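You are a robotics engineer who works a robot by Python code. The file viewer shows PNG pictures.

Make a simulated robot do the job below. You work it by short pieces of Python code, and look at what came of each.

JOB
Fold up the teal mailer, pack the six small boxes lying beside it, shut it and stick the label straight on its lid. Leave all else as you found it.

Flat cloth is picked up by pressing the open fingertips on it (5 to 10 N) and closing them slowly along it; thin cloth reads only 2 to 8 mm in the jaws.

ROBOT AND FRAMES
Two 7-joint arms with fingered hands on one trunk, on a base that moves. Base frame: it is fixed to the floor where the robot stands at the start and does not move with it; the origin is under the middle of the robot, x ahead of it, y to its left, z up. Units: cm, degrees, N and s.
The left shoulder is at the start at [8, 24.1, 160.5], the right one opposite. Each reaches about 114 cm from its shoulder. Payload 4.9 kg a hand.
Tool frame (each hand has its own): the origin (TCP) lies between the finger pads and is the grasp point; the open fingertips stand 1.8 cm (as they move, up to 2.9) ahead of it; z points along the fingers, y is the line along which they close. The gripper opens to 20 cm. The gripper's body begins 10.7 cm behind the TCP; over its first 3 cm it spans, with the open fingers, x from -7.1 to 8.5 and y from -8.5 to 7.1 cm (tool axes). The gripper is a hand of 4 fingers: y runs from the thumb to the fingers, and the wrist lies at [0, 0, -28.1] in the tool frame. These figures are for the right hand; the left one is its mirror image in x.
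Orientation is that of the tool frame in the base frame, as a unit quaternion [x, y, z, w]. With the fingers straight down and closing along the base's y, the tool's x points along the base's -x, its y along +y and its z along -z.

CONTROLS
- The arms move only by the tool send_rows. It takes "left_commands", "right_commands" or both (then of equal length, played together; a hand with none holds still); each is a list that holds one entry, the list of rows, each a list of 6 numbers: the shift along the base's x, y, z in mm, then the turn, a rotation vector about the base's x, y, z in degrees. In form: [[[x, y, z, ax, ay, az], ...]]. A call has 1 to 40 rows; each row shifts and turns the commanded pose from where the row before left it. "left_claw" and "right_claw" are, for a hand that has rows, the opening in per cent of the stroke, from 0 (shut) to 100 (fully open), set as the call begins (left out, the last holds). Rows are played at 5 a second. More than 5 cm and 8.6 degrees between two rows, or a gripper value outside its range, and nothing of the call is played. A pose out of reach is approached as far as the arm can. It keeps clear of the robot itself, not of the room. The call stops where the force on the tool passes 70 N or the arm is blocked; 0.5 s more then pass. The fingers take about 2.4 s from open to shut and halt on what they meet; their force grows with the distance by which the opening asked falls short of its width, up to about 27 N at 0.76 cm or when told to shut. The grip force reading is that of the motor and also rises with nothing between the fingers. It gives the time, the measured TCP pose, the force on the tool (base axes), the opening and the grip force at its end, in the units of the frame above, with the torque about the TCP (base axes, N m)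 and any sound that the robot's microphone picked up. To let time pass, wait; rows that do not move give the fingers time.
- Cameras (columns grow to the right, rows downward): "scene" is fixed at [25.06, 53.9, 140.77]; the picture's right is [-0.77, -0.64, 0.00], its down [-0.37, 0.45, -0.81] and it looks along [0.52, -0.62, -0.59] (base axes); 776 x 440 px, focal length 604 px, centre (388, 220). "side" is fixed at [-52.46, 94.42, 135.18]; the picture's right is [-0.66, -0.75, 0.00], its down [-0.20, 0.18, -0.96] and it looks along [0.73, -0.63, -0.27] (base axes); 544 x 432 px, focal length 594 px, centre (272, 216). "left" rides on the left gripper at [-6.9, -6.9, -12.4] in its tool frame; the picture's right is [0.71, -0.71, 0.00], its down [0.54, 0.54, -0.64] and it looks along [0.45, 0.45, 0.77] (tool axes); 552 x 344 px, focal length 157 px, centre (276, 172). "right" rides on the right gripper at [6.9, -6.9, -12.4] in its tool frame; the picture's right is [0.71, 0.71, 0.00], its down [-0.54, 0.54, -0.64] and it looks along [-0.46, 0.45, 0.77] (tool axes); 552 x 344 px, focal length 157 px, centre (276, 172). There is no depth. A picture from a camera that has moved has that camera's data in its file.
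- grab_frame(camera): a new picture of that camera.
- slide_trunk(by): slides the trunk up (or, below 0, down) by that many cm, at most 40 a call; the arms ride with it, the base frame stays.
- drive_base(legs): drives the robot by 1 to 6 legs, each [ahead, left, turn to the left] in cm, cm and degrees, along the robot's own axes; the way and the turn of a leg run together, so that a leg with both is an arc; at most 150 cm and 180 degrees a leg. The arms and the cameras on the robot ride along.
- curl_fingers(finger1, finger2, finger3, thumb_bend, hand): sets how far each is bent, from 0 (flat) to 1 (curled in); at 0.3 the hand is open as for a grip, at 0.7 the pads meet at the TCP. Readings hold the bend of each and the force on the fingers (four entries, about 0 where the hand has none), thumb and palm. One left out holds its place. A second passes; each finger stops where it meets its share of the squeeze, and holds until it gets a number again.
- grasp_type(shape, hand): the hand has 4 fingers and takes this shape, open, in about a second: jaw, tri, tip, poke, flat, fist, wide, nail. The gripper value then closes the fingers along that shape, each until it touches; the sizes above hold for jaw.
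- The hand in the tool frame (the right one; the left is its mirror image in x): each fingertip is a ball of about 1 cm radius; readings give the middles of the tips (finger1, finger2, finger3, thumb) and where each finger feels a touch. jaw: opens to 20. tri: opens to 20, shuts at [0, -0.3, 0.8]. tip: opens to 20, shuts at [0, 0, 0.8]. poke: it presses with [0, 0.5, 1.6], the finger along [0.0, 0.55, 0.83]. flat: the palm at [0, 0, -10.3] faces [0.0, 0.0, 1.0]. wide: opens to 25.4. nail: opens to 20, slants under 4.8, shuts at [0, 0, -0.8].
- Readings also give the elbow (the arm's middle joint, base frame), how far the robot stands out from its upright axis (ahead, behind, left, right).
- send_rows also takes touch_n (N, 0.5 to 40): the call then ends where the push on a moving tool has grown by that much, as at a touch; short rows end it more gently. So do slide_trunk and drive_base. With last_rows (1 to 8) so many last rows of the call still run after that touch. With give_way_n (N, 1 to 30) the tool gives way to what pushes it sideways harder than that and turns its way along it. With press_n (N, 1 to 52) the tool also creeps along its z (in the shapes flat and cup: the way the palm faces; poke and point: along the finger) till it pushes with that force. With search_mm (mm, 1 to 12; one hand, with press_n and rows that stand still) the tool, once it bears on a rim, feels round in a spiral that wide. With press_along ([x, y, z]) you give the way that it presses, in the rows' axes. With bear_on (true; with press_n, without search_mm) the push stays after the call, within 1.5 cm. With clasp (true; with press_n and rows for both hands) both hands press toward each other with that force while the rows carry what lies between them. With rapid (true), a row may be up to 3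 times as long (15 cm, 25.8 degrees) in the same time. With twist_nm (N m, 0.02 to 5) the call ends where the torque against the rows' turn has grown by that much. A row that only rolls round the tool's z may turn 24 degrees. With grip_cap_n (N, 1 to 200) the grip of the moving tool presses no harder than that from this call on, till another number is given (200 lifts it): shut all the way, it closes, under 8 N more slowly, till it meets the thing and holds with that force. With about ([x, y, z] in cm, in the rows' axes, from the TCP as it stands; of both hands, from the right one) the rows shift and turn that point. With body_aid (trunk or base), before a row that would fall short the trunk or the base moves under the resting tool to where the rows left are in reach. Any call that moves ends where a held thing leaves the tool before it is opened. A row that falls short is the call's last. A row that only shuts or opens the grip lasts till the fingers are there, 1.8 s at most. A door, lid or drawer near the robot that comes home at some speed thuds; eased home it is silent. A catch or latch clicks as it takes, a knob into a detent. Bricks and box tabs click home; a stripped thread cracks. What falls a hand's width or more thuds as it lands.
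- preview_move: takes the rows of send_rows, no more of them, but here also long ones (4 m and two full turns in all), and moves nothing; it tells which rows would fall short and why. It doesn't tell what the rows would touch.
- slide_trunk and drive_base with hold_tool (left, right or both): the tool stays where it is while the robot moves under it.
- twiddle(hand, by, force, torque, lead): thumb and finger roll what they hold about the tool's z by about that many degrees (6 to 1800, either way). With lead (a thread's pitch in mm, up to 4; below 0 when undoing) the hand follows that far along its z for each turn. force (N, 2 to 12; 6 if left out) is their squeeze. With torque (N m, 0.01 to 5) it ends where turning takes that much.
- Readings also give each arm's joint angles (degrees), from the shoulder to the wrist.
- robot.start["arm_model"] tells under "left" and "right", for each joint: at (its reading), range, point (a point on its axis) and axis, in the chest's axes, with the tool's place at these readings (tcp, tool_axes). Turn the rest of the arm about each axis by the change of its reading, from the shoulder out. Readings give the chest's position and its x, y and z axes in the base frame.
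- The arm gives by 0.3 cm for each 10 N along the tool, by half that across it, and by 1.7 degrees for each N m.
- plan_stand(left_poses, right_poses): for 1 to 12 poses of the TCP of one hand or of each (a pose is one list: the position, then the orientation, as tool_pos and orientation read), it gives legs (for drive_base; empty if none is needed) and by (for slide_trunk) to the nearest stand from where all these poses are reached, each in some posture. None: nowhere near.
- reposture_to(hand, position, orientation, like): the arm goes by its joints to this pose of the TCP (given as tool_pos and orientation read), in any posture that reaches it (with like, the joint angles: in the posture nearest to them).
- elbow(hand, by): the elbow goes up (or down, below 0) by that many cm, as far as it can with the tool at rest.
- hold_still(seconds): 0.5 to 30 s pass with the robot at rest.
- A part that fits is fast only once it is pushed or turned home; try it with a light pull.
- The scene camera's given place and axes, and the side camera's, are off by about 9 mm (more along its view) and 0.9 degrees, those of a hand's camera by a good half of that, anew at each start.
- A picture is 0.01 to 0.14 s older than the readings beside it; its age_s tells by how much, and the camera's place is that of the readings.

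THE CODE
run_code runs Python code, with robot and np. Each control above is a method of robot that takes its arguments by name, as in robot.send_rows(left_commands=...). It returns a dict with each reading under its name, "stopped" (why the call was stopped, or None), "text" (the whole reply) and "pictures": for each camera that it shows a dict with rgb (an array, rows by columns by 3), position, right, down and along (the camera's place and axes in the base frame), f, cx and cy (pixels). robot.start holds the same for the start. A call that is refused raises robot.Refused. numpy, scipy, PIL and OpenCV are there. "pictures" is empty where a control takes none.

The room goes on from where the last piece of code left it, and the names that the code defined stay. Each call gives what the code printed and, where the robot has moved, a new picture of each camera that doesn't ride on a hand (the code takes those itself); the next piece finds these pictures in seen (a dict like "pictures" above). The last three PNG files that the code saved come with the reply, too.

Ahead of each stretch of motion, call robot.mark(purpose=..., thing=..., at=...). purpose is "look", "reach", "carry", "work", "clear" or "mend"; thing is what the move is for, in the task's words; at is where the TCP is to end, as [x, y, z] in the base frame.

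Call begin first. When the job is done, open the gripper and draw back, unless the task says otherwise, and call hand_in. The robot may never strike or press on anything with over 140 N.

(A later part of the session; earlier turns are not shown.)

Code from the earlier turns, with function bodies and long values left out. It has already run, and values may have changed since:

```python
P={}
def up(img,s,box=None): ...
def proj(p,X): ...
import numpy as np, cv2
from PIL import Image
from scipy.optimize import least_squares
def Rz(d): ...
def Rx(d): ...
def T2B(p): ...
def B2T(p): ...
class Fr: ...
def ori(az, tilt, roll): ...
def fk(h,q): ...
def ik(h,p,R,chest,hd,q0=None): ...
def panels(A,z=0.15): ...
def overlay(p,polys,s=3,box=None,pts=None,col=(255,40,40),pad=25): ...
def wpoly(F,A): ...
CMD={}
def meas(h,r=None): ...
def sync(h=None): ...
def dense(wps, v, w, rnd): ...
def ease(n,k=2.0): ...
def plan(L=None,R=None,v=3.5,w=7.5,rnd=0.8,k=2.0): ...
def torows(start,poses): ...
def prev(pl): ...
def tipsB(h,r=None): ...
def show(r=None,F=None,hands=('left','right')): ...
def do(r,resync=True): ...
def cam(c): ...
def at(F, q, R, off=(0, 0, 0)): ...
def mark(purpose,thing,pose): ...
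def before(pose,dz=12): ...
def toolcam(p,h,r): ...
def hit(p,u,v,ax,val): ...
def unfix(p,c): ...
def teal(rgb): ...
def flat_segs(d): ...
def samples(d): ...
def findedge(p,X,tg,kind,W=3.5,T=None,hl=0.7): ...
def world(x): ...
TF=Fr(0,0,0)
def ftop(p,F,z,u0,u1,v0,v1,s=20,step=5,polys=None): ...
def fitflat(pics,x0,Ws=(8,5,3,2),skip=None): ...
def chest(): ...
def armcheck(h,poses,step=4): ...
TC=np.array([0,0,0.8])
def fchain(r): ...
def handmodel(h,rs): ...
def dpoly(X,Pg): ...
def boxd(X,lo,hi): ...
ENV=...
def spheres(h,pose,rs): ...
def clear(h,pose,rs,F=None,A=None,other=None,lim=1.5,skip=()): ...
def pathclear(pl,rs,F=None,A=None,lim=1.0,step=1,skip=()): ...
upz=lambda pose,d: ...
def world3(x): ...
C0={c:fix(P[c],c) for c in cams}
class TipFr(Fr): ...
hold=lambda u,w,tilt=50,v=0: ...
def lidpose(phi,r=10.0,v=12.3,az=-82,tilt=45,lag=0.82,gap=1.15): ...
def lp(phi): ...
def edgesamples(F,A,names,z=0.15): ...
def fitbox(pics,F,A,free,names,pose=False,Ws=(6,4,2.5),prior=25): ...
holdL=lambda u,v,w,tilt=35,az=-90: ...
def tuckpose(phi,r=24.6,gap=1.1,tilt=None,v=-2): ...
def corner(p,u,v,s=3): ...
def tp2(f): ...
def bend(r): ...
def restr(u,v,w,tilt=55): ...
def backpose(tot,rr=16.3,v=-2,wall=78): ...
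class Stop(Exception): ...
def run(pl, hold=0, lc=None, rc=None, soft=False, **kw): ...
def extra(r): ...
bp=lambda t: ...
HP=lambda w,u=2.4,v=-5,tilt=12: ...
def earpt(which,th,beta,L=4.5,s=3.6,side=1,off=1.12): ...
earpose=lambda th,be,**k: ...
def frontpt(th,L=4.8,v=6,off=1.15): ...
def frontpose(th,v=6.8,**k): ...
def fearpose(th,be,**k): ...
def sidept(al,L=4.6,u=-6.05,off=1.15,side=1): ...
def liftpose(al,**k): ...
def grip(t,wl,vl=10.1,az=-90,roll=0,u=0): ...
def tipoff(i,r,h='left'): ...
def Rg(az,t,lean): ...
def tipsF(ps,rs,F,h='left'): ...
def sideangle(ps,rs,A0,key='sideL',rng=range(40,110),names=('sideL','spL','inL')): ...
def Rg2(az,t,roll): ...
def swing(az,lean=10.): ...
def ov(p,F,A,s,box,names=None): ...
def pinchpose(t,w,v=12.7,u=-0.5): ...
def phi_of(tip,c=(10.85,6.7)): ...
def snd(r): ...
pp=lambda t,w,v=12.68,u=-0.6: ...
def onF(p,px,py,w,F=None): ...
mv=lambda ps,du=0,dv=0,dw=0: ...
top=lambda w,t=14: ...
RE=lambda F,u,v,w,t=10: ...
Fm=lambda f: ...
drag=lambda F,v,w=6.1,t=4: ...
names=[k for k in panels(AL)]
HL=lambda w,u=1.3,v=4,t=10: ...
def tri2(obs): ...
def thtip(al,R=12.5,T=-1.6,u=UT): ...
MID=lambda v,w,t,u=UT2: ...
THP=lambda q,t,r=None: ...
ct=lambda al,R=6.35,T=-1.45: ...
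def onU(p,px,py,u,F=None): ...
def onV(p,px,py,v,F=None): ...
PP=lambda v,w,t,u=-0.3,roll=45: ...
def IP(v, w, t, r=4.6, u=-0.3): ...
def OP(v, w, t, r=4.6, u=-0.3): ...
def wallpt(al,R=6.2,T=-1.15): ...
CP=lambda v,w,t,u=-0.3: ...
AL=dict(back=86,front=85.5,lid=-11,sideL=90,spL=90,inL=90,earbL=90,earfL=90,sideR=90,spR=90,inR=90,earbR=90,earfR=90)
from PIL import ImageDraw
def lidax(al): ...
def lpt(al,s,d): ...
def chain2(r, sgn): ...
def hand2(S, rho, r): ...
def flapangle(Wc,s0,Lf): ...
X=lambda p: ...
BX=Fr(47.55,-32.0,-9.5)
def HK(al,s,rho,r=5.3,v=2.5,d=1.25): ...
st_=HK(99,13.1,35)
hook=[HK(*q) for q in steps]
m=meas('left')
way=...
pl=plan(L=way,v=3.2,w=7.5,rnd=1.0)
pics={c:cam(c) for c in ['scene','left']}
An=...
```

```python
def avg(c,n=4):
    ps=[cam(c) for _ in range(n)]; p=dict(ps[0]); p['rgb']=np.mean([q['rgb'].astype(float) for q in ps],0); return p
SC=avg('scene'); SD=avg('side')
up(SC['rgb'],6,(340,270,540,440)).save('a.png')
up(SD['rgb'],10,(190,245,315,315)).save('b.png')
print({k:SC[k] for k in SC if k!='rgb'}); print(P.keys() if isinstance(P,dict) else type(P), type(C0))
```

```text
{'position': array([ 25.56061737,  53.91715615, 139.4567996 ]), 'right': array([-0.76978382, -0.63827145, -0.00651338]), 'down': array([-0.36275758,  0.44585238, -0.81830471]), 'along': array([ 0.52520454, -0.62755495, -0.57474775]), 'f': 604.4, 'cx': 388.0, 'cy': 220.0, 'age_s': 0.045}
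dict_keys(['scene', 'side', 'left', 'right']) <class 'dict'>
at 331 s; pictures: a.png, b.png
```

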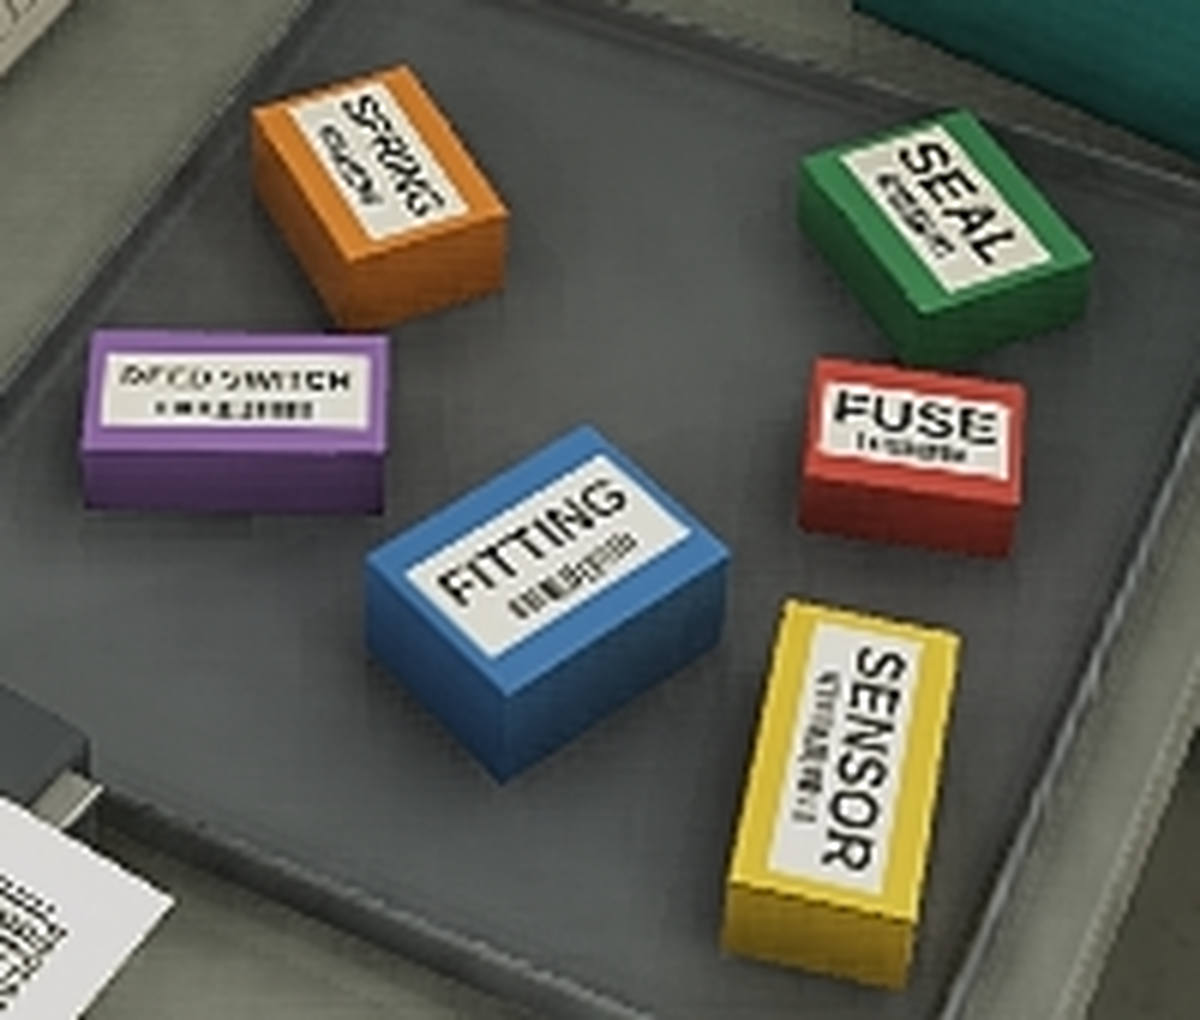

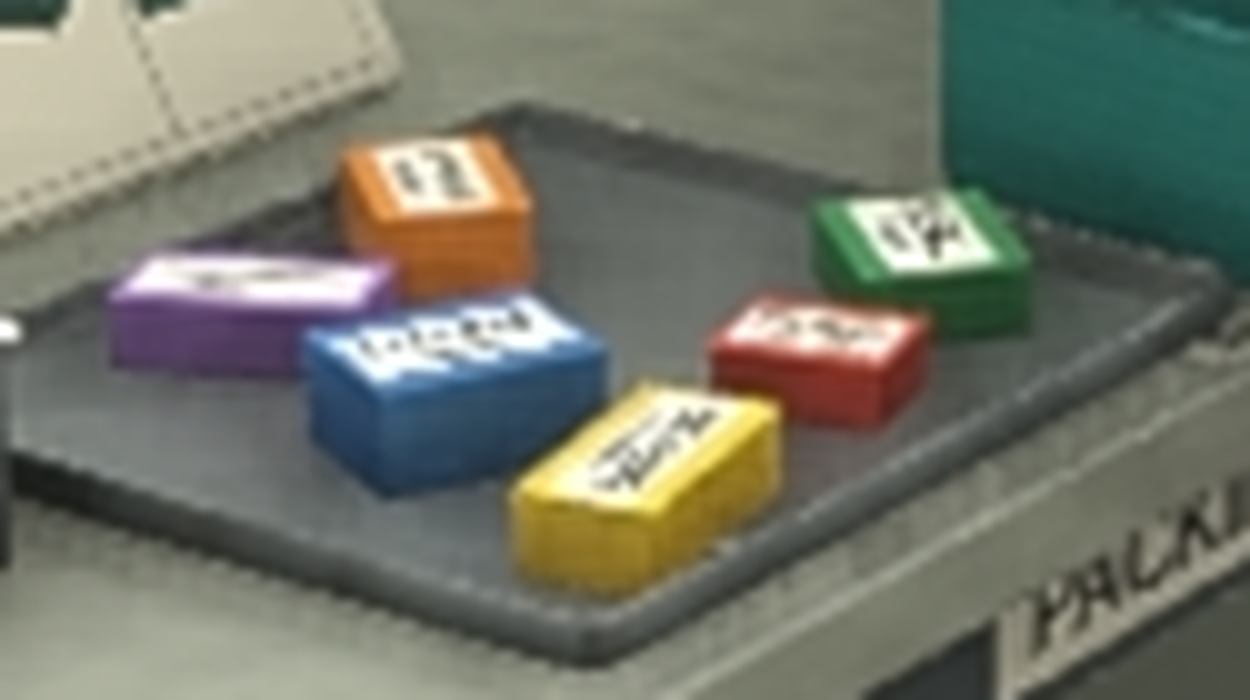

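```python
obsI={ # top corners in order round the top; bottom corners by index
'orange':([(250,110),(403,64),(511,214),(352,260)],{0:(253,182),3:(347,335),2:(503,288)}),
'green':([(802,160),(965,107),(1094,258),(920,314)],{0:(797,214),3:(912,372),2:(1086,315)}),
'purple':([(94,329),(390,335),(386,452),(81,448)],{3:(84,511),2:(384,516)}),
'red':([(817,356),(1027,383),(1021,503),(801,474)],{3:(797,528),2:(1010,558)}),
'blue':([(364,557),(586,423),(733,552),(505,695)],{0:(365,642),3:(502,786),2:(724,638)}),
'yellow':([(785,598),(962,630),(918,920),(727,880)],{3:(721,948),2:(905,988)})}
def cub(x,z0):
    a,b,h,l,wd,ht=x; c,s=np.cos(np.radians(h)),np.sin(np.radians(h)); e1=np.array([c,s]); e2=np.array([-s,c])
    base=[np.array([a,b])+e1*i*l/2+e2*j*wd/2 for i,j in ((1,1),(1,-1),(-1,-1),(-1,1))]
    return np.array([T2B([*q,z0+ht]) for q in base]),np.array([T2B([*q,z0]) for q in base])
ITEM={}
for z0 in (0.3,):
  for n,(tp,bt) in obsI.items():
    px=lambda q:np.array([340+q[0]/6-.5,270+q[1]/6-.5])
    G=np.array([onF(SC,*px(q),2.7,TF)[:2] for q in tp]); e=G[0]-G[3]
    x0=[*G.mean(0),np.degrees(np.arctan2(e[1],e[0])),np.linalg.norm(e),np.linalg.norm(G[0]-G[1]),2.4]
    def f(x):
        T_,B_=cub(x,z0); return np.r_[(proj(SC,T_)-[px(q) for q in tp]).ravel(),(proj(SC,B_[list(bt)])-[px(q) for q in bt.values()]).ravel()]
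    s=least_squares(f,x0); x=s.x.copy()
    if x[4]>x[3]: x[3],x[4]=x[4],x[3]; x[2]+=90
    x[2]=(x[2]+90)%180-90; ITEM[n]=x; print(n,x.round(2),np.abs(s.fun).max().round(2))
def drawitems(p,s,box,items,F=None,z0=0.3):
    im=up(p['rgb'],s,box); d=ImageDraw.Draw(im)
    for n,x in items.items():
        T_,B_=cub(x,z0)
        if ((np.vstack([T_,B_])-p['position'])@p['along']).min()<1: continue
        a=(proj(p,T_)+.5-box[:2])*s; b=(proj(p,B_)+.5-box[:2])*s
        d.line([tuple(q) for q in np.vstack([a,a[:1]])],fill=(255,255,0))
        for i in range(4): d.line([tuple(a[i]),tuple(b[i])],fill=(255,0,255))
    return im
drawitems(SD,10,np.array((190,245,315,315)).tolist(),ITEM).save('b.png') if False else None
def drawitems(p,s,box,items,z0=0.3):
    im=up(p['rgb'],s,box); d=ImageDraw.Draw(im); o=np.array(box[:2])
    for n,x in items.items():
        T_,B_=cub(x,z0)
        if ((np.vstack([T_,B_])-p['position'])@p['along']).min()<1: continue
        a=(proj(p,T_)+.5-o)*s; b=(proj(p,B_)+.5-o)*s
        d.line([tuple(q) for q in np.vstack([a,a[:1]])],fill=(255,255,0))
        for i in range(4): d.line([tuple(a[i]),tuple(b[i])],fill=(255,0,255))
    return im
drawitems(SD,10,(190,245,315,315),ITEM).save('b.png')
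PRr=cam('right'); drawitems(PRr,7,(420,60,552,220),ITEM).save('c.png')
```

```text
orange [ 63.81  -8.73 -38.81   5.62   3.94   2.32] 0.52
green [ 51.78 -13.78 -39.97   5.49   4.48   1.78] 0.36
purple [63.41 -1.14 25.76  6.49  3.5   1.95] 0.31
red [50.08 -7.07 16.35  4.54  3.52  1.68] 0.27
blue [55.29  0.57 64.97  6.    4.48  2.65] 0.4
yellow [ 48.27   1.96 -77.45   7.06   3.54   2.06] 0.3
at 331 s; pictures: b.png, c.png
```

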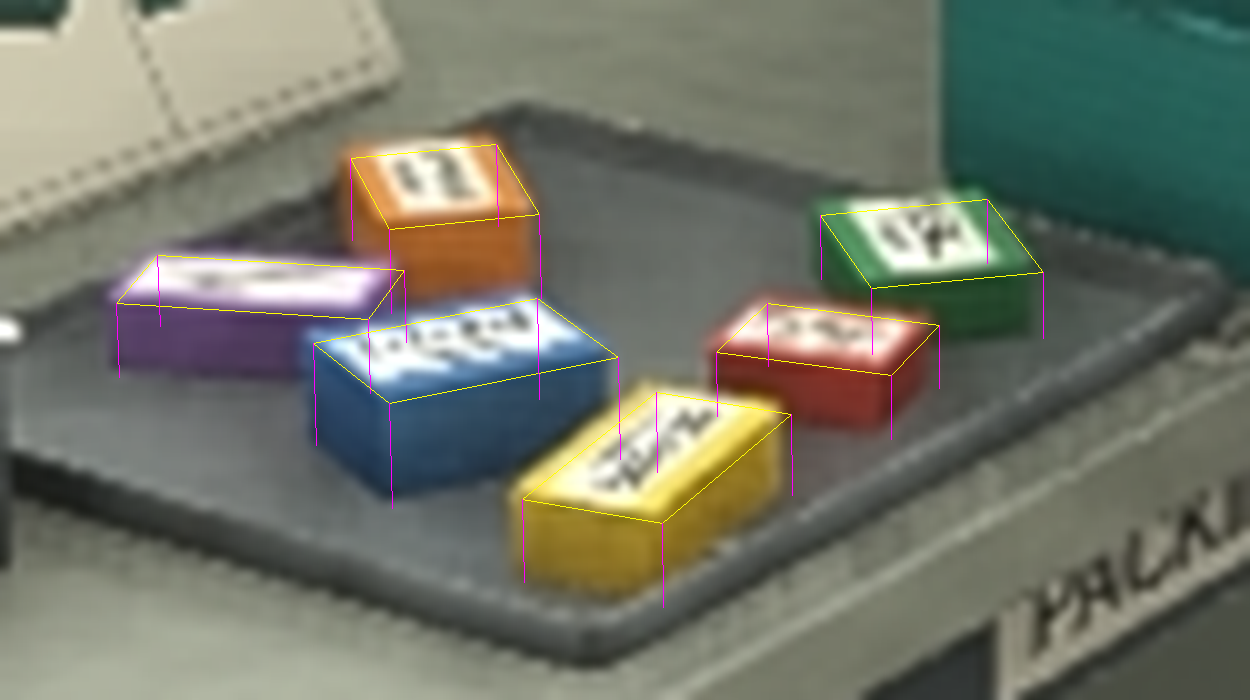

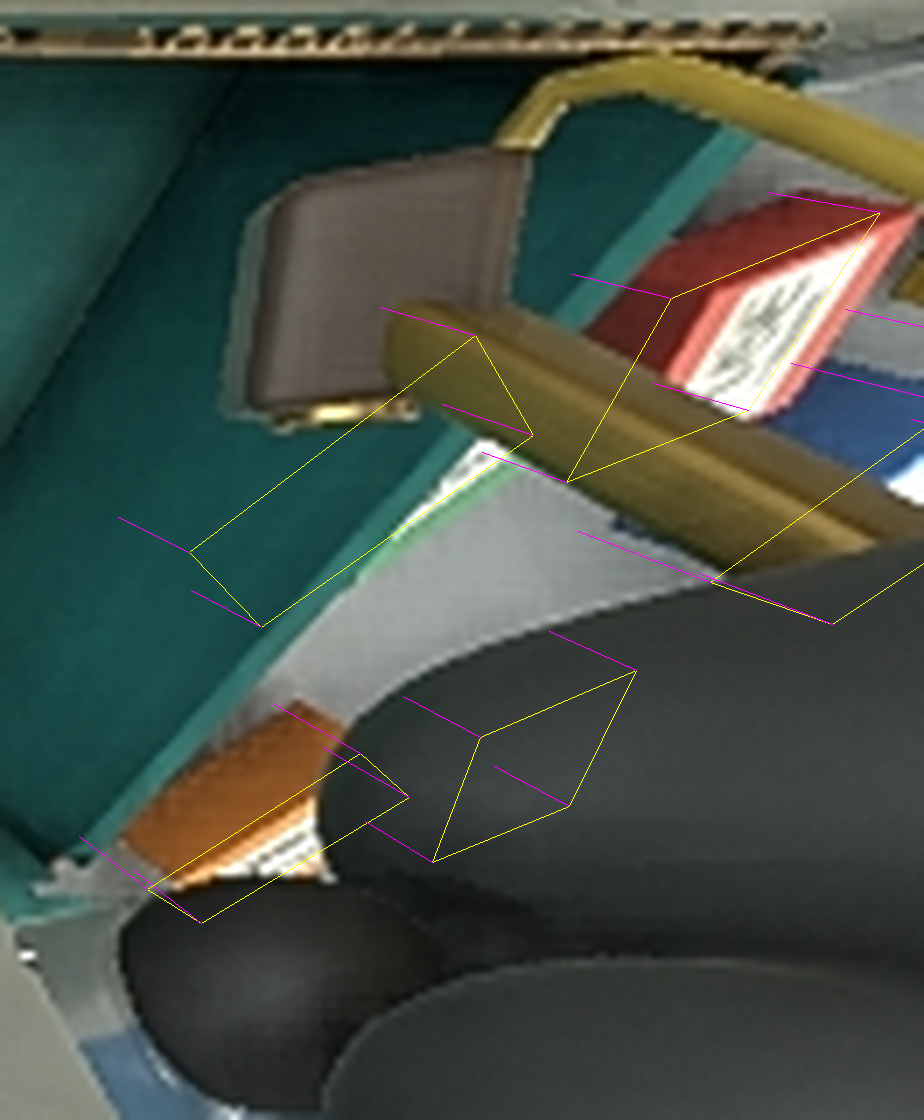

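```python
up(SC['rgb'],4.5,(295,245,575,440)).save('a.png')
up(SD['rgb'],8,(175,245,330,325)).save('b.png')
# joint fit with the side camera and the right hand camera
obsS={'orange':[(343,150),(493,134),(533,207),(383,222)],'green':[(812,202),(980,188),(1032,262),(865,280)],'red':[(757,295),(933,315),(882,368),(708,345)],'blue':[(303,335),(530,290),(607,347),(382,395)],'yellow':[(645,383),(782,403),(652,513),(512,490)],'purple':[(148,250),(398,262),(362,310),(108,298)]}
obsR={'red':[(715,290),(917,207)],'orange':[]}
keys=list(obsI)
def near(X,p,uv):
    Q=proj(p,X); return Q[np.argmin(np.linalg.norm(Q-uv,axis=1))]-uv
def f(z):
    out=[]; z0=z[-1]
    for i,n in enumerate(keys):
        T_,B_=cub(z[6*i:6*i+6],z0); tp,bt=obsI[n]; px=lambda q:np.array([340+q[0]/6-.5,270+q[1]/6-.5])
        out+=[near(T_,SC,px(q))/0.4 for q in tp]+[near(B_,SC,px(q))/0.5 for q in bt.values()]
        out+=[near(T_,SD,np.array([190+q[0]/10-.5,245+q[1]/10-.5]))/1.0 for q in obsS[n]]
        out+=[near(T_,PRr,np.array([420+q[0]/7-.5,60+q[1]/7-.5]))/1.5 for q in obsR.get(n,[])]
    return np.concatenate(out)
s=least_squares(f,np.r_[np.concatenate([ITEM[n] for n in keys]),0.3]); Z0=s.x[-1]; print('z0',Z0,np.abs(s.fun).max())
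for i,n in enumerate(keys): ITEM[n]=s.x[6*i:6*i+6]; print(n,ITEM[n].round(2))
```

```text
z0 0.6935372364218421 1.104253929405985
orange [ 63.63  -8.36 -38.7    5.59   3.92   2.3 ]
green [ 51.68 -13.36 -39.9    5.46   4.45   1.78]
purple [63.23 -0.82 25.78  6.45  3.47  1.94]
red [49.99 -6.73 16.36  4.52  3.5   1.63]
blue [55.17  0.89 64.98  5.96  4.45  2.63]
yellow [ 48.19   2.27 -77.42   7.01   3.52   2.05]
at 331 s; pictures: a.png, b.png
```

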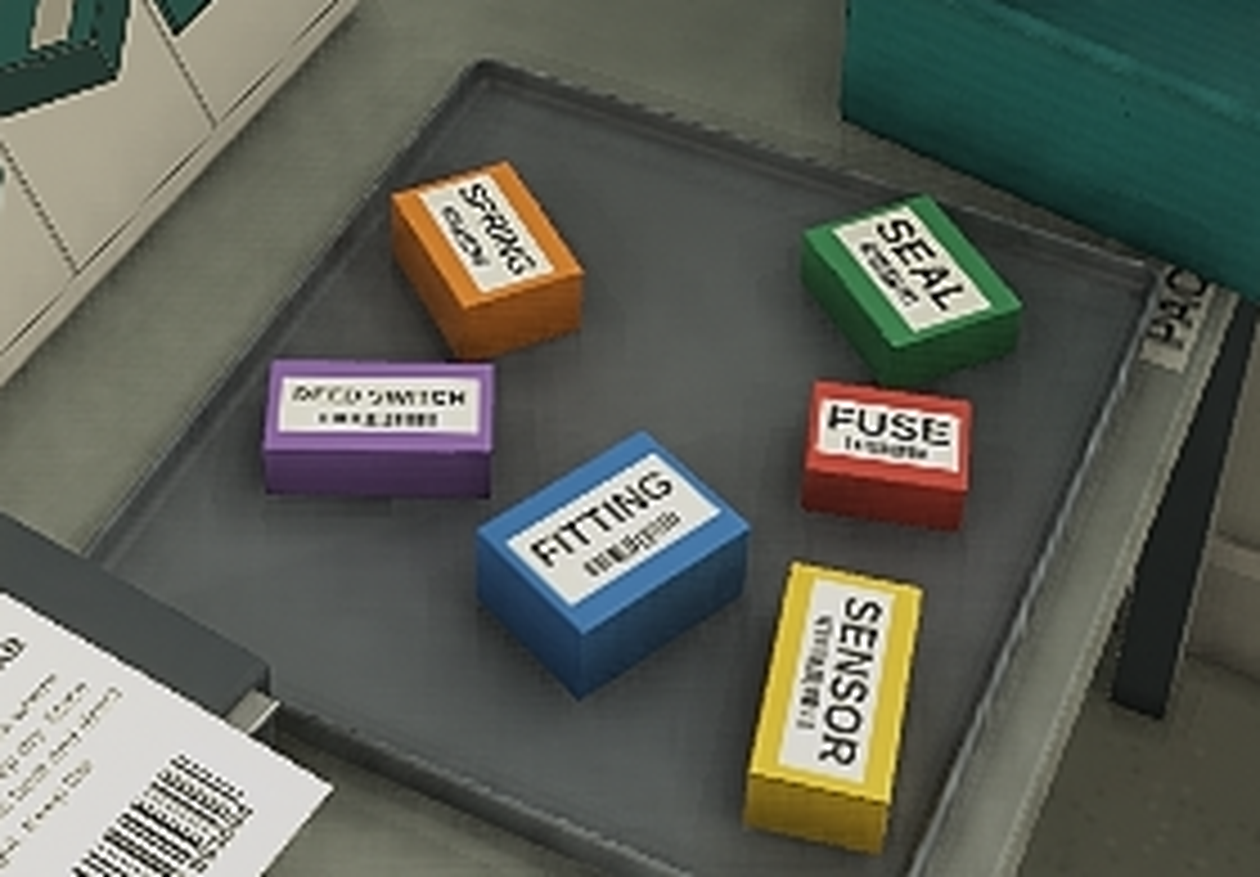

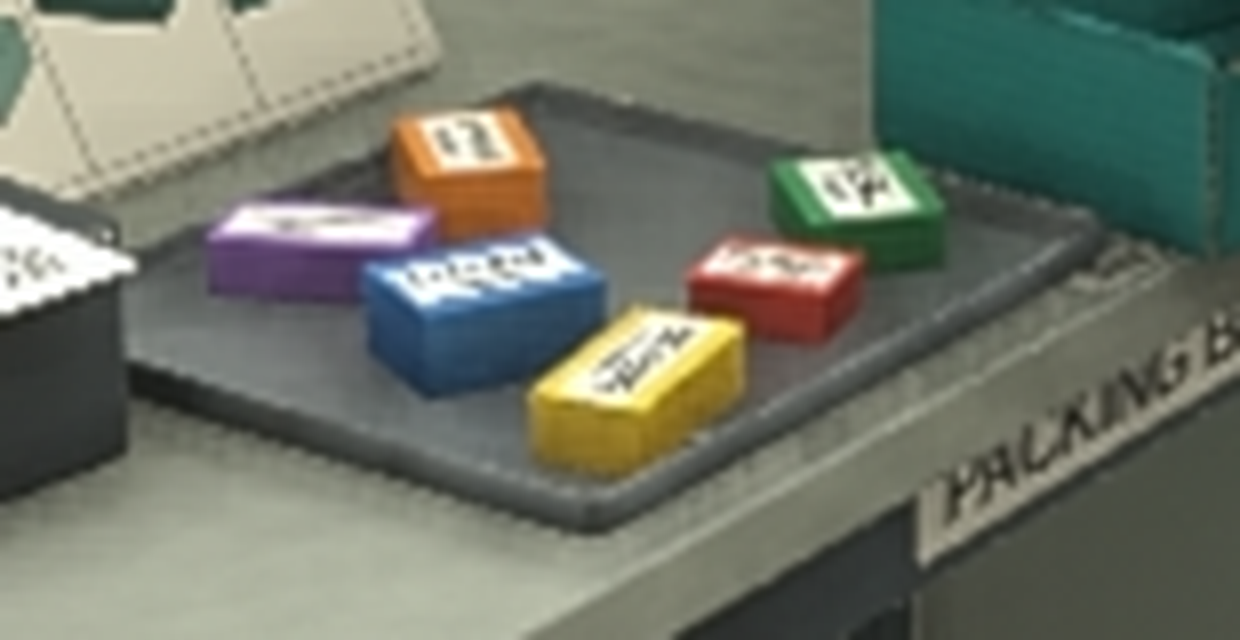

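```python
a_=lambda x,y:(295+x/4.5-.5,245+y/4.5-.5); b_=lambda x,y:(175+x/8-.5,245+y/8-.5)
for n,qa,qb in (('far right',(482,63),(540,83)),('near right',(1152,268),(1098,222))):
    X,e=tri2([(SC,*a_(*qa)),(SD,*b_(*qb))]); print(n,B2T(X).round(2),e)
for w_ in (1.3,):
    for q in ((1030,560),(915,860),(700,125),(900,195),(100,540),(300,705),(660,860)): print(q,np.round(onF(SC,*a_(*q),w_,TF),2))
    print('near left',np.round(onF(SD,*b_(595,505),w_,TF),2))
def rect(x,grow=0):
    a,b,h,l,wd=x[:5]; c,s=np.cos(np.radians(h)),np.sin(np.radians(h)); e1=np.array([c,s]); e2=np.array([-s,c])
    return [np.array([a,b])+e1*i*(l/2+grow)+e2*j*(wd/2+grow) for i,j in ((1,1),(1,-1),(-1,-1),(-1,1))]
im=Image.new('RGB',(1000,900),'white'); dr=ImageDraw.Draw(im); K=30; X=lambda p:(350-p[1]*K,880-(p[0]-42)*K)
dr.rectangle([X((68.5,8.5)),X((45,-17.7))],outline='black')
for n,x in ITEM.items():
    dr.polygon([X(p) for p in rect(x)],fill=n if n!='yellow' else 'gold')
    g=x[4]/2+1.0+0.45
    for k in range(4):
        an=np.radians(x[2]+45+90*k); p=X(x[:2]+g*1.414*np.array([np.cos(an),np.sin(an)])); dr.ellipse([p[0]-K,p[1]-K,p[0]+K,p[1]+K],outline=n if n!='yellow' else 'gold',width=3)
    for k in range(4):
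        an=np.radians(x[2]+90*k); rr_=x[3+k%2]/2+1.55; p=X(x[:2]+rr_*np.array([np.cos(an),np.sin(an)])); dr.ellipse([p[0]-K,p[1]-K,p[0]+K,p[1]+K],outline=n if n!='yellow' else 'gold',width=1)
im.save('a.png')
```

```text
far right [ 68.22 -17.37   1.55] [0.03, 0.03]
near right [ 45.41 -17.84   1.36] [0.11, 0.11]
(1030, 560) [45.21 -5.    1.3 ]
(915, 860) [44.85  5.53  1.3 ]
(700, 125) [ 60.49 -17.98   1.3 ]
(900, 195) [ 53.44 -17.7    1.3 ]
(100, 540) [68.34  6.15  1.3 ]
(300, 705) [60.63  8.46  1.3 ]
(660, 860) [50.42  8.42  1.3 ]
near left [44.83  8.71  1.3 ]
at 331 s; pictures: a.png
```

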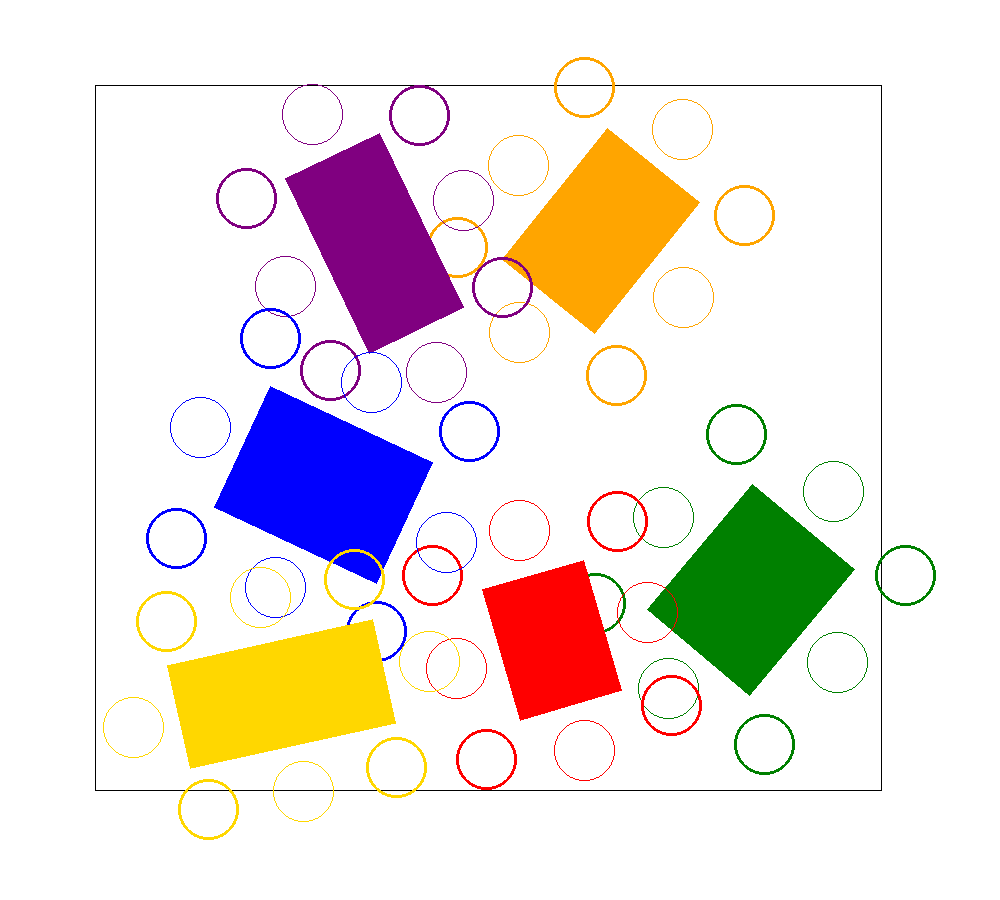

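```python
import inspect
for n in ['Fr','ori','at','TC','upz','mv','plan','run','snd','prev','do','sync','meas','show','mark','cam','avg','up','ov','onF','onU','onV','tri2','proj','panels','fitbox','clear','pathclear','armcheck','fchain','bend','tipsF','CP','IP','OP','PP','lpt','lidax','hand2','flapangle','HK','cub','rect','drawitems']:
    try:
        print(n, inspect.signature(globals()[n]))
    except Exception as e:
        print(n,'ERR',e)
print(AL)
print(CMD)
show(F=BX)
p=cam('scene'); s=cam('side')
from PIL import Image
Image.fromarray(p['rgb']).resize((1552,880),Image.LANCZOS).save('/tmp/a.png')
Image.fromarray(s['rgb']).resize((1088,864),Image.LANCZOS).save('/tmp/b.png')
```

```text
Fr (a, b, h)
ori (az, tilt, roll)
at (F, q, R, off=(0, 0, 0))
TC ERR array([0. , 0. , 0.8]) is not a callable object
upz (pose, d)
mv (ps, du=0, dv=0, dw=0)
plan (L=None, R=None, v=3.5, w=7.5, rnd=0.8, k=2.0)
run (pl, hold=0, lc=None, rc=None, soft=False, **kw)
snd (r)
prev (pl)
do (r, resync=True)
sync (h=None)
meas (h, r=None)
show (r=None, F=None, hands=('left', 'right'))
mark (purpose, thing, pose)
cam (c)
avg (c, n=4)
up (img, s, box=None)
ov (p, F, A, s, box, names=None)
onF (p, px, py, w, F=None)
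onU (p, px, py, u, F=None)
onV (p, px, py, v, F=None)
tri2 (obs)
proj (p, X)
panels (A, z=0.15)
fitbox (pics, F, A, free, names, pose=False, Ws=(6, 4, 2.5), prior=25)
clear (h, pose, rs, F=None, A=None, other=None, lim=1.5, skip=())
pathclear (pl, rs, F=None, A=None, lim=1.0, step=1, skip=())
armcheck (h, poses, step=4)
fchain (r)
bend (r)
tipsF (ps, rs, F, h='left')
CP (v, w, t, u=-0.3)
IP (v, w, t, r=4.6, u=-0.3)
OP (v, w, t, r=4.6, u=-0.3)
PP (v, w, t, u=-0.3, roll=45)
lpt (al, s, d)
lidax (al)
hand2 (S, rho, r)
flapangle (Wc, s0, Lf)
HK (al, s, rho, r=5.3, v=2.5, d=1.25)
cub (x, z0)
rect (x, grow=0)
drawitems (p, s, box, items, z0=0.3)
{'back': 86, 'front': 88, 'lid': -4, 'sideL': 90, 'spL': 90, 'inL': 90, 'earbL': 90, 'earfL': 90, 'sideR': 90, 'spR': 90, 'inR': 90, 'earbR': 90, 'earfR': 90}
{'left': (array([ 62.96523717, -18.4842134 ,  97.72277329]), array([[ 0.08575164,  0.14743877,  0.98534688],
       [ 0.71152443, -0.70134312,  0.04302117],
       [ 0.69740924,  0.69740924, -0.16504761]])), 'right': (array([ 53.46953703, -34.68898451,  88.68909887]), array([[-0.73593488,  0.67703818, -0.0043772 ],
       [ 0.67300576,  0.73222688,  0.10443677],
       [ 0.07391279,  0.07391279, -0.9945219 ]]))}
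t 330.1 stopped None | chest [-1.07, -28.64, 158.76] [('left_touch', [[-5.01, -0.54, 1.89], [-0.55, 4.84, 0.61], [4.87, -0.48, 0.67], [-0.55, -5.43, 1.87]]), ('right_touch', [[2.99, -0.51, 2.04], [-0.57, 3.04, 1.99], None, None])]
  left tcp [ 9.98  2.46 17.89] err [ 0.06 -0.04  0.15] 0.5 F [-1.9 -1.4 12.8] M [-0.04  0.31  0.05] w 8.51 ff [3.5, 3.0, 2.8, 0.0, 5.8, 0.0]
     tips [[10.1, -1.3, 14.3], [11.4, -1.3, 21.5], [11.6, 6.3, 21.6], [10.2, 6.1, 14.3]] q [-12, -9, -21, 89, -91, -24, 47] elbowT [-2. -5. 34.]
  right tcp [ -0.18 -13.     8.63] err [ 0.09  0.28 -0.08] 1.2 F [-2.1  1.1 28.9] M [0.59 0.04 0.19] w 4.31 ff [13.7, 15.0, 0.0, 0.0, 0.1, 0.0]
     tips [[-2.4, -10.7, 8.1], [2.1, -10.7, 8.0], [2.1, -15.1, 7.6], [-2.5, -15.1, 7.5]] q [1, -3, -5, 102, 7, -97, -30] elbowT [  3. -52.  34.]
at 331 s; pictures: a.png, b.png
```

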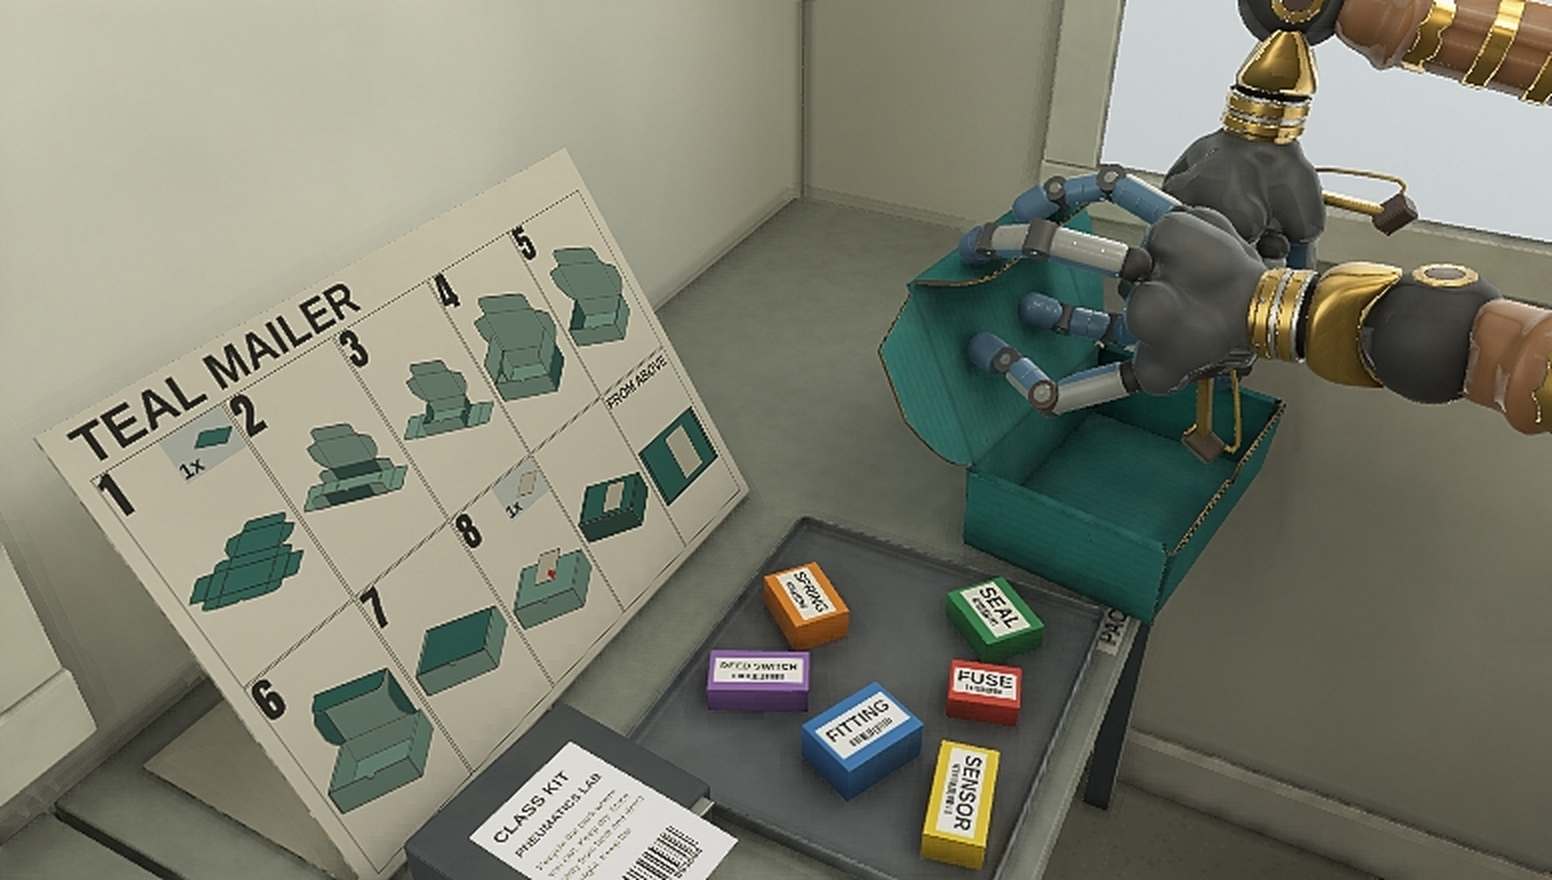

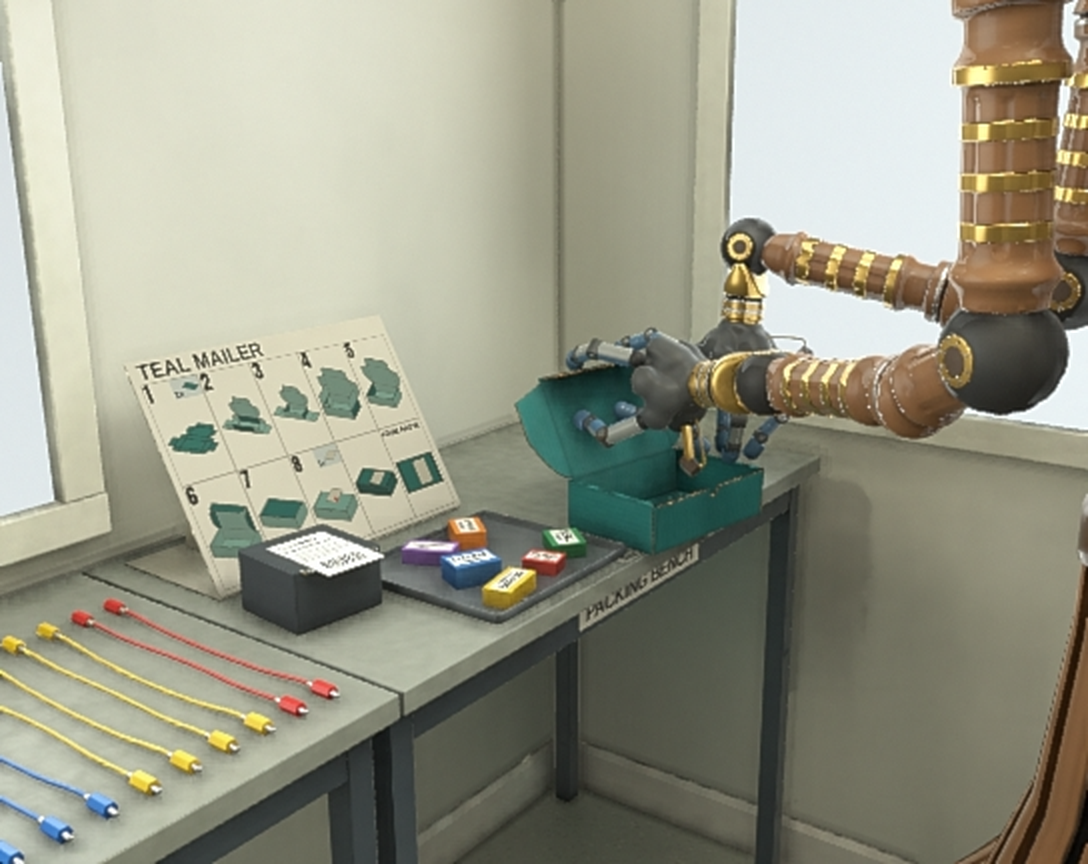

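```python
import dis
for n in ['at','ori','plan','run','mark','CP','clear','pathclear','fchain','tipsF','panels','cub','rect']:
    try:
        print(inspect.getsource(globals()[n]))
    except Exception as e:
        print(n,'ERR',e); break
print(ENV if 'ENV' in globals() else None)
print(names if 'names' in globals() else None)
print(TF.p([0,0,0]) if False else None)
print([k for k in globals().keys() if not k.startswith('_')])
```

```text
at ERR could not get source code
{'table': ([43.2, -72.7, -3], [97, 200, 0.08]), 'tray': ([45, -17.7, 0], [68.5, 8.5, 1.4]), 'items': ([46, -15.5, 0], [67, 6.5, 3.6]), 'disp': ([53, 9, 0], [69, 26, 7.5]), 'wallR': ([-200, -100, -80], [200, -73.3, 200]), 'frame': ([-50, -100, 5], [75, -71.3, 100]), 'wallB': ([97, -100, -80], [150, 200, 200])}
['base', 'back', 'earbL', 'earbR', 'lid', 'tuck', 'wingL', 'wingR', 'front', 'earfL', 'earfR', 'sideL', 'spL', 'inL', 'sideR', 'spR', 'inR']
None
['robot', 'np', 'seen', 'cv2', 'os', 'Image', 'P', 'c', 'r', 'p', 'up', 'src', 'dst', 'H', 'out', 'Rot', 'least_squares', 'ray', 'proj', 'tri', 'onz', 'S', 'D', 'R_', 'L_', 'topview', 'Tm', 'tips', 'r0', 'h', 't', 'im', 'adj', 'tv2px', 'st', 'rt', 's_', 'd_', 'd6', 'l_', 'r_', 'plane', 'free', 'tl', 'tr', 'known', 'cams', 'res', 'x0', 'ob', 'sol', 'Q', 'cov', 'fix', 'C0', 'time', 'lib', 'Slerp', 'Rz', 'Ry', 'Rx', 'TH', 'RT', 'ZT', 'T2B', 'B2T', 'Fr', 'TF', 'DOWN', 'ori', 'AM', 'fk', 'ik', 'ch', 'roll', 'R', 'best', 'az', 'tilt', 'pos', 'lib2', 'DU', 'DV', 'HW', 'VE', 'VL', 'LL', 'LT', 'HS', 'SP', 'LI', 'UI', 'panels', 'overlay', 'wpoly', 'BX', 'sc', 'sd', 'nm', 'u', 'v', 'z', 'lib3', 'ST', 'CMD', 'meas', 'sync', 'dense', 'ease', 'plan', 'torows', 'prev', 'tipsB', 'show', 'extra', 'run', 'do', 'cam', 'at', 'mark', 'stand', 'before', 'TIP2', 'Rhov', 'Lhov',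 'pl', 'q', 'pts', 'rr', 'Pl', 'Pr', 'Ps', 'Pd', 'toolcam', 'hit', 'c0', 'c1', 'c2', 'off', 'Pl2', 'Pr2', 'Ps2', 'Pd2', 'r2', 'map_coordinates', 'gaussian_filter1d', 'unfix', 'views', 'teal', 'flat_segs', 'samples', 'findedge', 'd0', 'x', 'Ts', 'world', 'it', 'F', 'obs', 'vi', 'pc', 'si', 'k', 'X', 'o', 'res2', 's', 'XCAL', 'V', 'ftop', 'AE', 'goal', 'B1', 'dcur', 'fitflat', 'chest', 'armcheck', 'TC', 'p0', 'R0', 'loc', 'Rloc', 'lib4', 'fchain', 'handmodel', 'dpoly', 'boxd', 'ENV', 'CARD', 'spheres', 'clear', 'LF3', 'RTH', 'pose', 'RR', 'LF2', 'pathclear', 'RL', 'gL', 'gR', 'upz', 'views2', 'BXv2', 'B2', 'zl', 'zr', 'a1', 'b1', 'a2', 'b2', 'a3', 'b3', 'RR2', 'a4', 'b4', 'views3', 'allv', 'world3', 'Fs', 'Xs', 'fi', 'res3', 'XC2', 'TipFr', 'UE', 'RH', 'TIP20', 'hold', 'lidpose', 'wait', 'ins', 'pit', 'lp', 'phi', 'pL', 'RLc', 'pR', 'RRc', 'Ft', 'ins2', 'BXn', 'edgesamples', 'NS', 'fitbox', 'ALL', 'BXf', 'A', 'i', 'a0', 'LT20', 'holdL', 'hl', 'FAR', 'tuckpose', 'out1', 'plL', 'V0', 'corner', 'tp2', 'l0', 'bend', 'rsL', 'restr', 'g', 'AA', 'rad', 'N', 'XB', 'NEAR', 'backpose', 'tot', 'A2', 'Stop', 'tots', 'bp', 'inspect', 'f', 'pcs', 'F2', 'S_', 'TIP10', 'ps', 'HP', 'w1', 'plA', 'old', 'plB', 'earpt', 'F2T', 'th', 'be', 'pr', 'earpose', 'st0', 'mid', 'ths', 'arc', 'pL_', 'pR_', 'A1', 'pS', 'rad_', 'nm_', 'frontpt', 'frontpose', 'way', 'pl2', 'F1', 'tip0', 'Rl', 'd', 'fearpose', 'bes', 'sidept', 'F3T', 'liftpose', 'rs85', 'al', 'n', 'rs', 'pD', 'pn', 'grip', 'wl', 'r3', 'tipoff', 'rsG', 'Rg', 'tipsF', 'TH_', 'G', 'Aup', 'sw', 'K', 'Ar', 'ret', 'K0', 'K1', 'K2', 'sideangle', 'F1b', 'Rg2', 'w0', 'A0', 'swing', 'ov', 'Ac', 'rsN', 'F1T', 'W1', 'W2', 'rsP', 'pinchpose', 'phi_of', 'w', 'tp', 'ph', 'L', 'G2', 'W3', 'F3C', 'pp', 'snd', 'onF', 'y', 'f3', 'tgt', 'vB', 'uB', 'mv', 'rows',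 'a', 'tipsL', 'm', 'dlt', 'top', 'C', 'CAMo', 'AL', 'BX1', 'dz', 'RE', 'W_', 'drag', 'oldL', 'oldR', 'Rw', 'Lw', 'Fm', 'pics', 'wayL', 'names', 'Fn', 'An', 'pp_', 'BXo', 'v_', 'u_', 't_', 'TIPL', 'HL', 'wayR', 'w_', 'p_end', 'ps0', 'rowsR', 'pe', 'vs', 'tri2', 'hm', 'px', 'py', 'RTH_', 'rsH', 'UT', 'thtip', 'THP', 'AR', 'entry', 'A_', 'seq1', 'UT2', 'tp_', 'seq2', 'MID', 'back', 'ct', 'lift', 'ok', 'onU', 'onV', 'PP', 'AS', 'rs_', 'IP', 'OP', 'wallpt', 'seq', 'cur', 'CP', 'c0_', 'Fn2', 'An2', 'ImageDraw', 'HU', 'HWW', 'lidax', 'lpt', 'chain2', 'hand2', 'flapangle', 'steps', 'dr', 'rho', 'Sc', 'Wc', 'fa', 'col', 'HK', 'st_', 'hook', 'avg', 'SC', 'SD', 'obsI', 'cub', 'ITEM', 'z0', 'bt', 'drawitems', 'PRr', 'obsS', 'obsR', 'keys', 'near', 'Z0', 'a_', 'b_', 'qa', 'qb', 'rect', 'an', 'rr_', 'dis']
at 331 s; pictures: none, as the robot has not moved
```

```python
print(ITEM,Z0)
def cubd(X,c,Rm,half):
    Y=(X-c)@Rm; return boxd(Y,-np.array(half),np.array(half))
def itemT(x,z0=None):
    z0=Z0 if z0 is None else z0
    return np.array([x[0],x[1],z0+x[5]/2]),Rz(x[2]),np.array(x[3:6])/2
def gdiag(x):
    l,w=x[3]/2,x[4]/2
    if w+1<=l: return w+1
    m=(l+w)/2; return m+np.sqrt(0.5-((l-w)/2)**2)
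def pickpose(x,yaw,hz,du=0,dv=0,z0=None):
    # tips' centre plane hz above the tray floor; du,dv along the box's own axes
    z0=Z0 if z0 is None else z0
    c=np.array([x[0],x[1],z0+hz])+Rz(x[2])@[du,dv,0]
    return at(TF,c,Rz(yaw)@ori(0,0,135),TC)
RIM=[([44.7,-18.0,0],[45.3,8.8,1.35]),([68.0,-18.0,0],[68.6,8.8,1.35]),([44.7,-18.0,0],[68.6,-17.4,1.35]),([44.7,8.2,0],[68.6,8.8,1.35])]
def trayclear(ps,rs,items):
    X,rad,N=spheres('left',ps,rs); XT=B2T(X); out={}
    for k,x in items.items():
        d=cubd(XT,*itemT(x))-rad; i=d.argmin()
        if d[i]<1: out[k]=(round(float(d[i]),2),N[i])
    d=np.min([boxd(XT,lo,hi) for lo,hi in RIM],0)-rad; i=d.argmin()
    if d[i]<1: out['rim']=(round(float(d[i]),2),N[i])
    d=boxd(XT,*ENV['disp'])-rad; i=d.argmin()
    if d[i]<1.5: out['disp']=(round(float(d[i]),2),N[i])
    return out
for k,x in ITEM.items():
    g=gdiag(x)
    for m in (0,0.3):
        ps=pickpose(x,x[2],min(x[5]-0.3,1.9))
        print(k,'g',round(g,2),'m',m,trayclear(ps,(g+m)*2**.5,ITEM))
print(TF.inv(pickpose(ITEM['red'],0,1.3)[0]+pickpose(ITEM['red'],0,1.3)[1]@[-6.9,-6.9,-12.4]))
print([ (j['range']) for j in robot.start['arm_model']['left']['joints']] if 'joints' in robot.start['arm_model']['left'] else robot.start['arm_model']['left'])
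```

```text
{'orange': array([ 63.62799665,  -8.36229705, -38.70045633,   5.59151648,
         3.92397064,   2.3018942 ]), 'green': array([ 51.67742384, -13.35941324, -39.90415908,   5.45670748,
         4.44644936,   1.78152724]), 'purple': array([63.22613773, -0.81693645, 25.78354949,  6.45351029,  3.47457505,
        1.93673902]), 'red': array([49.99041067, -6.73443916, 16.355555  ,  4.52269531,  3.50302843,
        1.6301419 ]), 'blue': array([55.16630935,  0.88652716, 64.98370464,  5.96371192,  4.44760157,
        2.63054564]), 'yellow': array([ 48.18630086,   2.2705479 , -77.41726461,   7.00868501,
         3.51962735,   2.05064109])} 0.6935372364218421
orange g 2.95 m 0 {'orange': (-0.0, 'f3tip'), 'purple': (0.01, 'thdist'), 'rim': (0.26, 'f3tip')}
orange g 2.95 m 0.3 {'orange': (0.37, 'f3tip'), 'purple': (-0.31, 'thdist'), 'rim': (0.24, 'f3tip')}
green g 3.14 m 0 {'green': (-0.0, 'f3tip'), 'red': (-0.53, 'thdist'), 'rim': (-0.17, 'f2tip')}
green g 3.14 m 0.3 {'green': (0.4, 'f3tip'), 'red': (-0.69, 'thtip'), 'rim': (-0.15, 'f2tip')}
purple g 2.74 m 0 {'orange': (-0.27, 'f1dist'), 'purple': (-0.0, 'f2tip'), 'blue': (-0.09, 'thdist'), 'rim': (0.49, 'f2tip')}
purple g 2.74 m 0.3 {'orange': (-0.38, 'f1dist'), 'purple': (0.3, 'f2tip'), 'blue': (-0.34, 'thdist'), 'rim': (0.21, 'f2tip')}
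red g 2.67 m 0 {'green': (0.95, 'f1dist'), 'red': (-0.0, 'f2tip'), 'blue': (0.04, 'f3dist'), 'rim': (0.53, 'thdist')}
red g 2.67 m 0.3 {'green': (0.87, 'f1dist'), 'red': (0.4, 'f2tip'), 'blue': (-0.23, 'f3dist'), 'rim': (0.21, 'thtip')}
blue g 3.2 m 0 {'blue': (-0.0, 'f1tip'), 'yellow': (-0.74, 'thtip'), 'disp': (0.12, 'f3mid')}
blue g 3.2 m 0.3 {'blue': (0.38, 'f2tip'), 'yellow': (-1.0, 'thtip'), 'disp': (-0.1, 'f3mid')}
yellow g 2.76 m 0 {'blue': (-0.88, 'f3dist'), 'yellow': (-0.0, 'thtip'), 'rim': (0.09, 'f1tip'), 'disp': (0.1, 'thmid')}
yellow g 2.76 m 0.3 {'blue': (-1.03, 'f3dist'), 'yellow': (0.3, 'thtip'), 'rim': (0.11, 'f1tip'), 'disp': (-0.07, 'thmid')}
[40.23233709 -6.73443916 15.19353724]
{'at': [-30.33, 6.85, -2.15, 106.7, 0.24, -113.46, 122.56], 'range': [[-107.0, 107.0], [-66.0, 124.0], [-147.0, 147.0], [2.0, 147.0], [-164.0, 164.0], [-115.0, 115.0], [-172.0, 172.0]], 'point': [[7.53, 24.32, 11.03], [7.56, 24.3, 0.0], [8.98, 23.48, -13.31], [15.75, 19.34, -43.87], [27.36, 11.95, -42.35], [49.01, -1.88, -31.06], [49.04, -1.89, -38.06]], 'axis': [[-0.0027, 0.0013, 1.0], [-0.5049, -0.8632, -0.0003], [-0.1057, 0.0616, 0.9925], [-0.5367, -0.8438, -0.0048], [-0.7714, 0.493, -0.4024], [-0.5381, -0.8429, -0.001], [-0.0045, 0.0016, 1.0]], 'slides': [False, False, False, False, False, False, False], 'tcp': [49.14, -1.93, -59.13], 'tool_axes': [[-1.0, 0.0, -0.0045], [0.0, 1.0, -0.0016], [0.0045, -0.0016, -1.0]]}
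at 331 s; pictures: none, as the robot has not moved
```

```python
COL={'orange':(240,130,30),'green':(30,160,60),'purple':(150,70,200),'red':(220,40,40),'blue':(40,110,220),'yellow':(220,200,30)}
def planview(items,hands=(),fn='/tmp/a.png',S=30):
    im=Image.new('RGB',(36*S,32*S),(255,255,255)); d=ImageDraw.Draw(im)
    P2=lambda a,b:((14-b)*S,(72-a)*S)
    for lo,hi in RIM+[ENV['disp']]: d.rectangle([P2(hi[0],hi[1]),P2(lo[0],lo[1])],outline=(0,0,0))
    for k,x in items.items():
        c=[np.array(x[:2])+(Rz(x[2])@[sx*x[3]/2,sy*x[4]/2,0])[:2] for sx,sy in((1,1),(1,-1),(-1,-1),(-1,1))]
        d.polygon([P2(*q) for q in c],fill=COL[k])
    for ps,rs,col in hands:
        X,rad,N=spheres('left',ps,rs); XT=B2T(X)
        for q,r_,n in zip(XT,rad,N):
            if q[2]<4.2:
                x_,y_=P2(q[0],q[1]); d.ellipse([x_-r_*S,y_-r_*S,x_+r_*S,y_+r_*S],outline=col)
                if n.endswith('tip'): d.text((x_-8,y_-5),n[:2],fill=(0,0,0))
    im.save(fn)
planview(ITEM,[(pickpose(x,x[2],min(x[5]-0.3,1.9)),gdiag(x)*2**.5,COL[k]) for k,x in ITEM.items()])
```

```text
at 331 s; pictures: a.png
```

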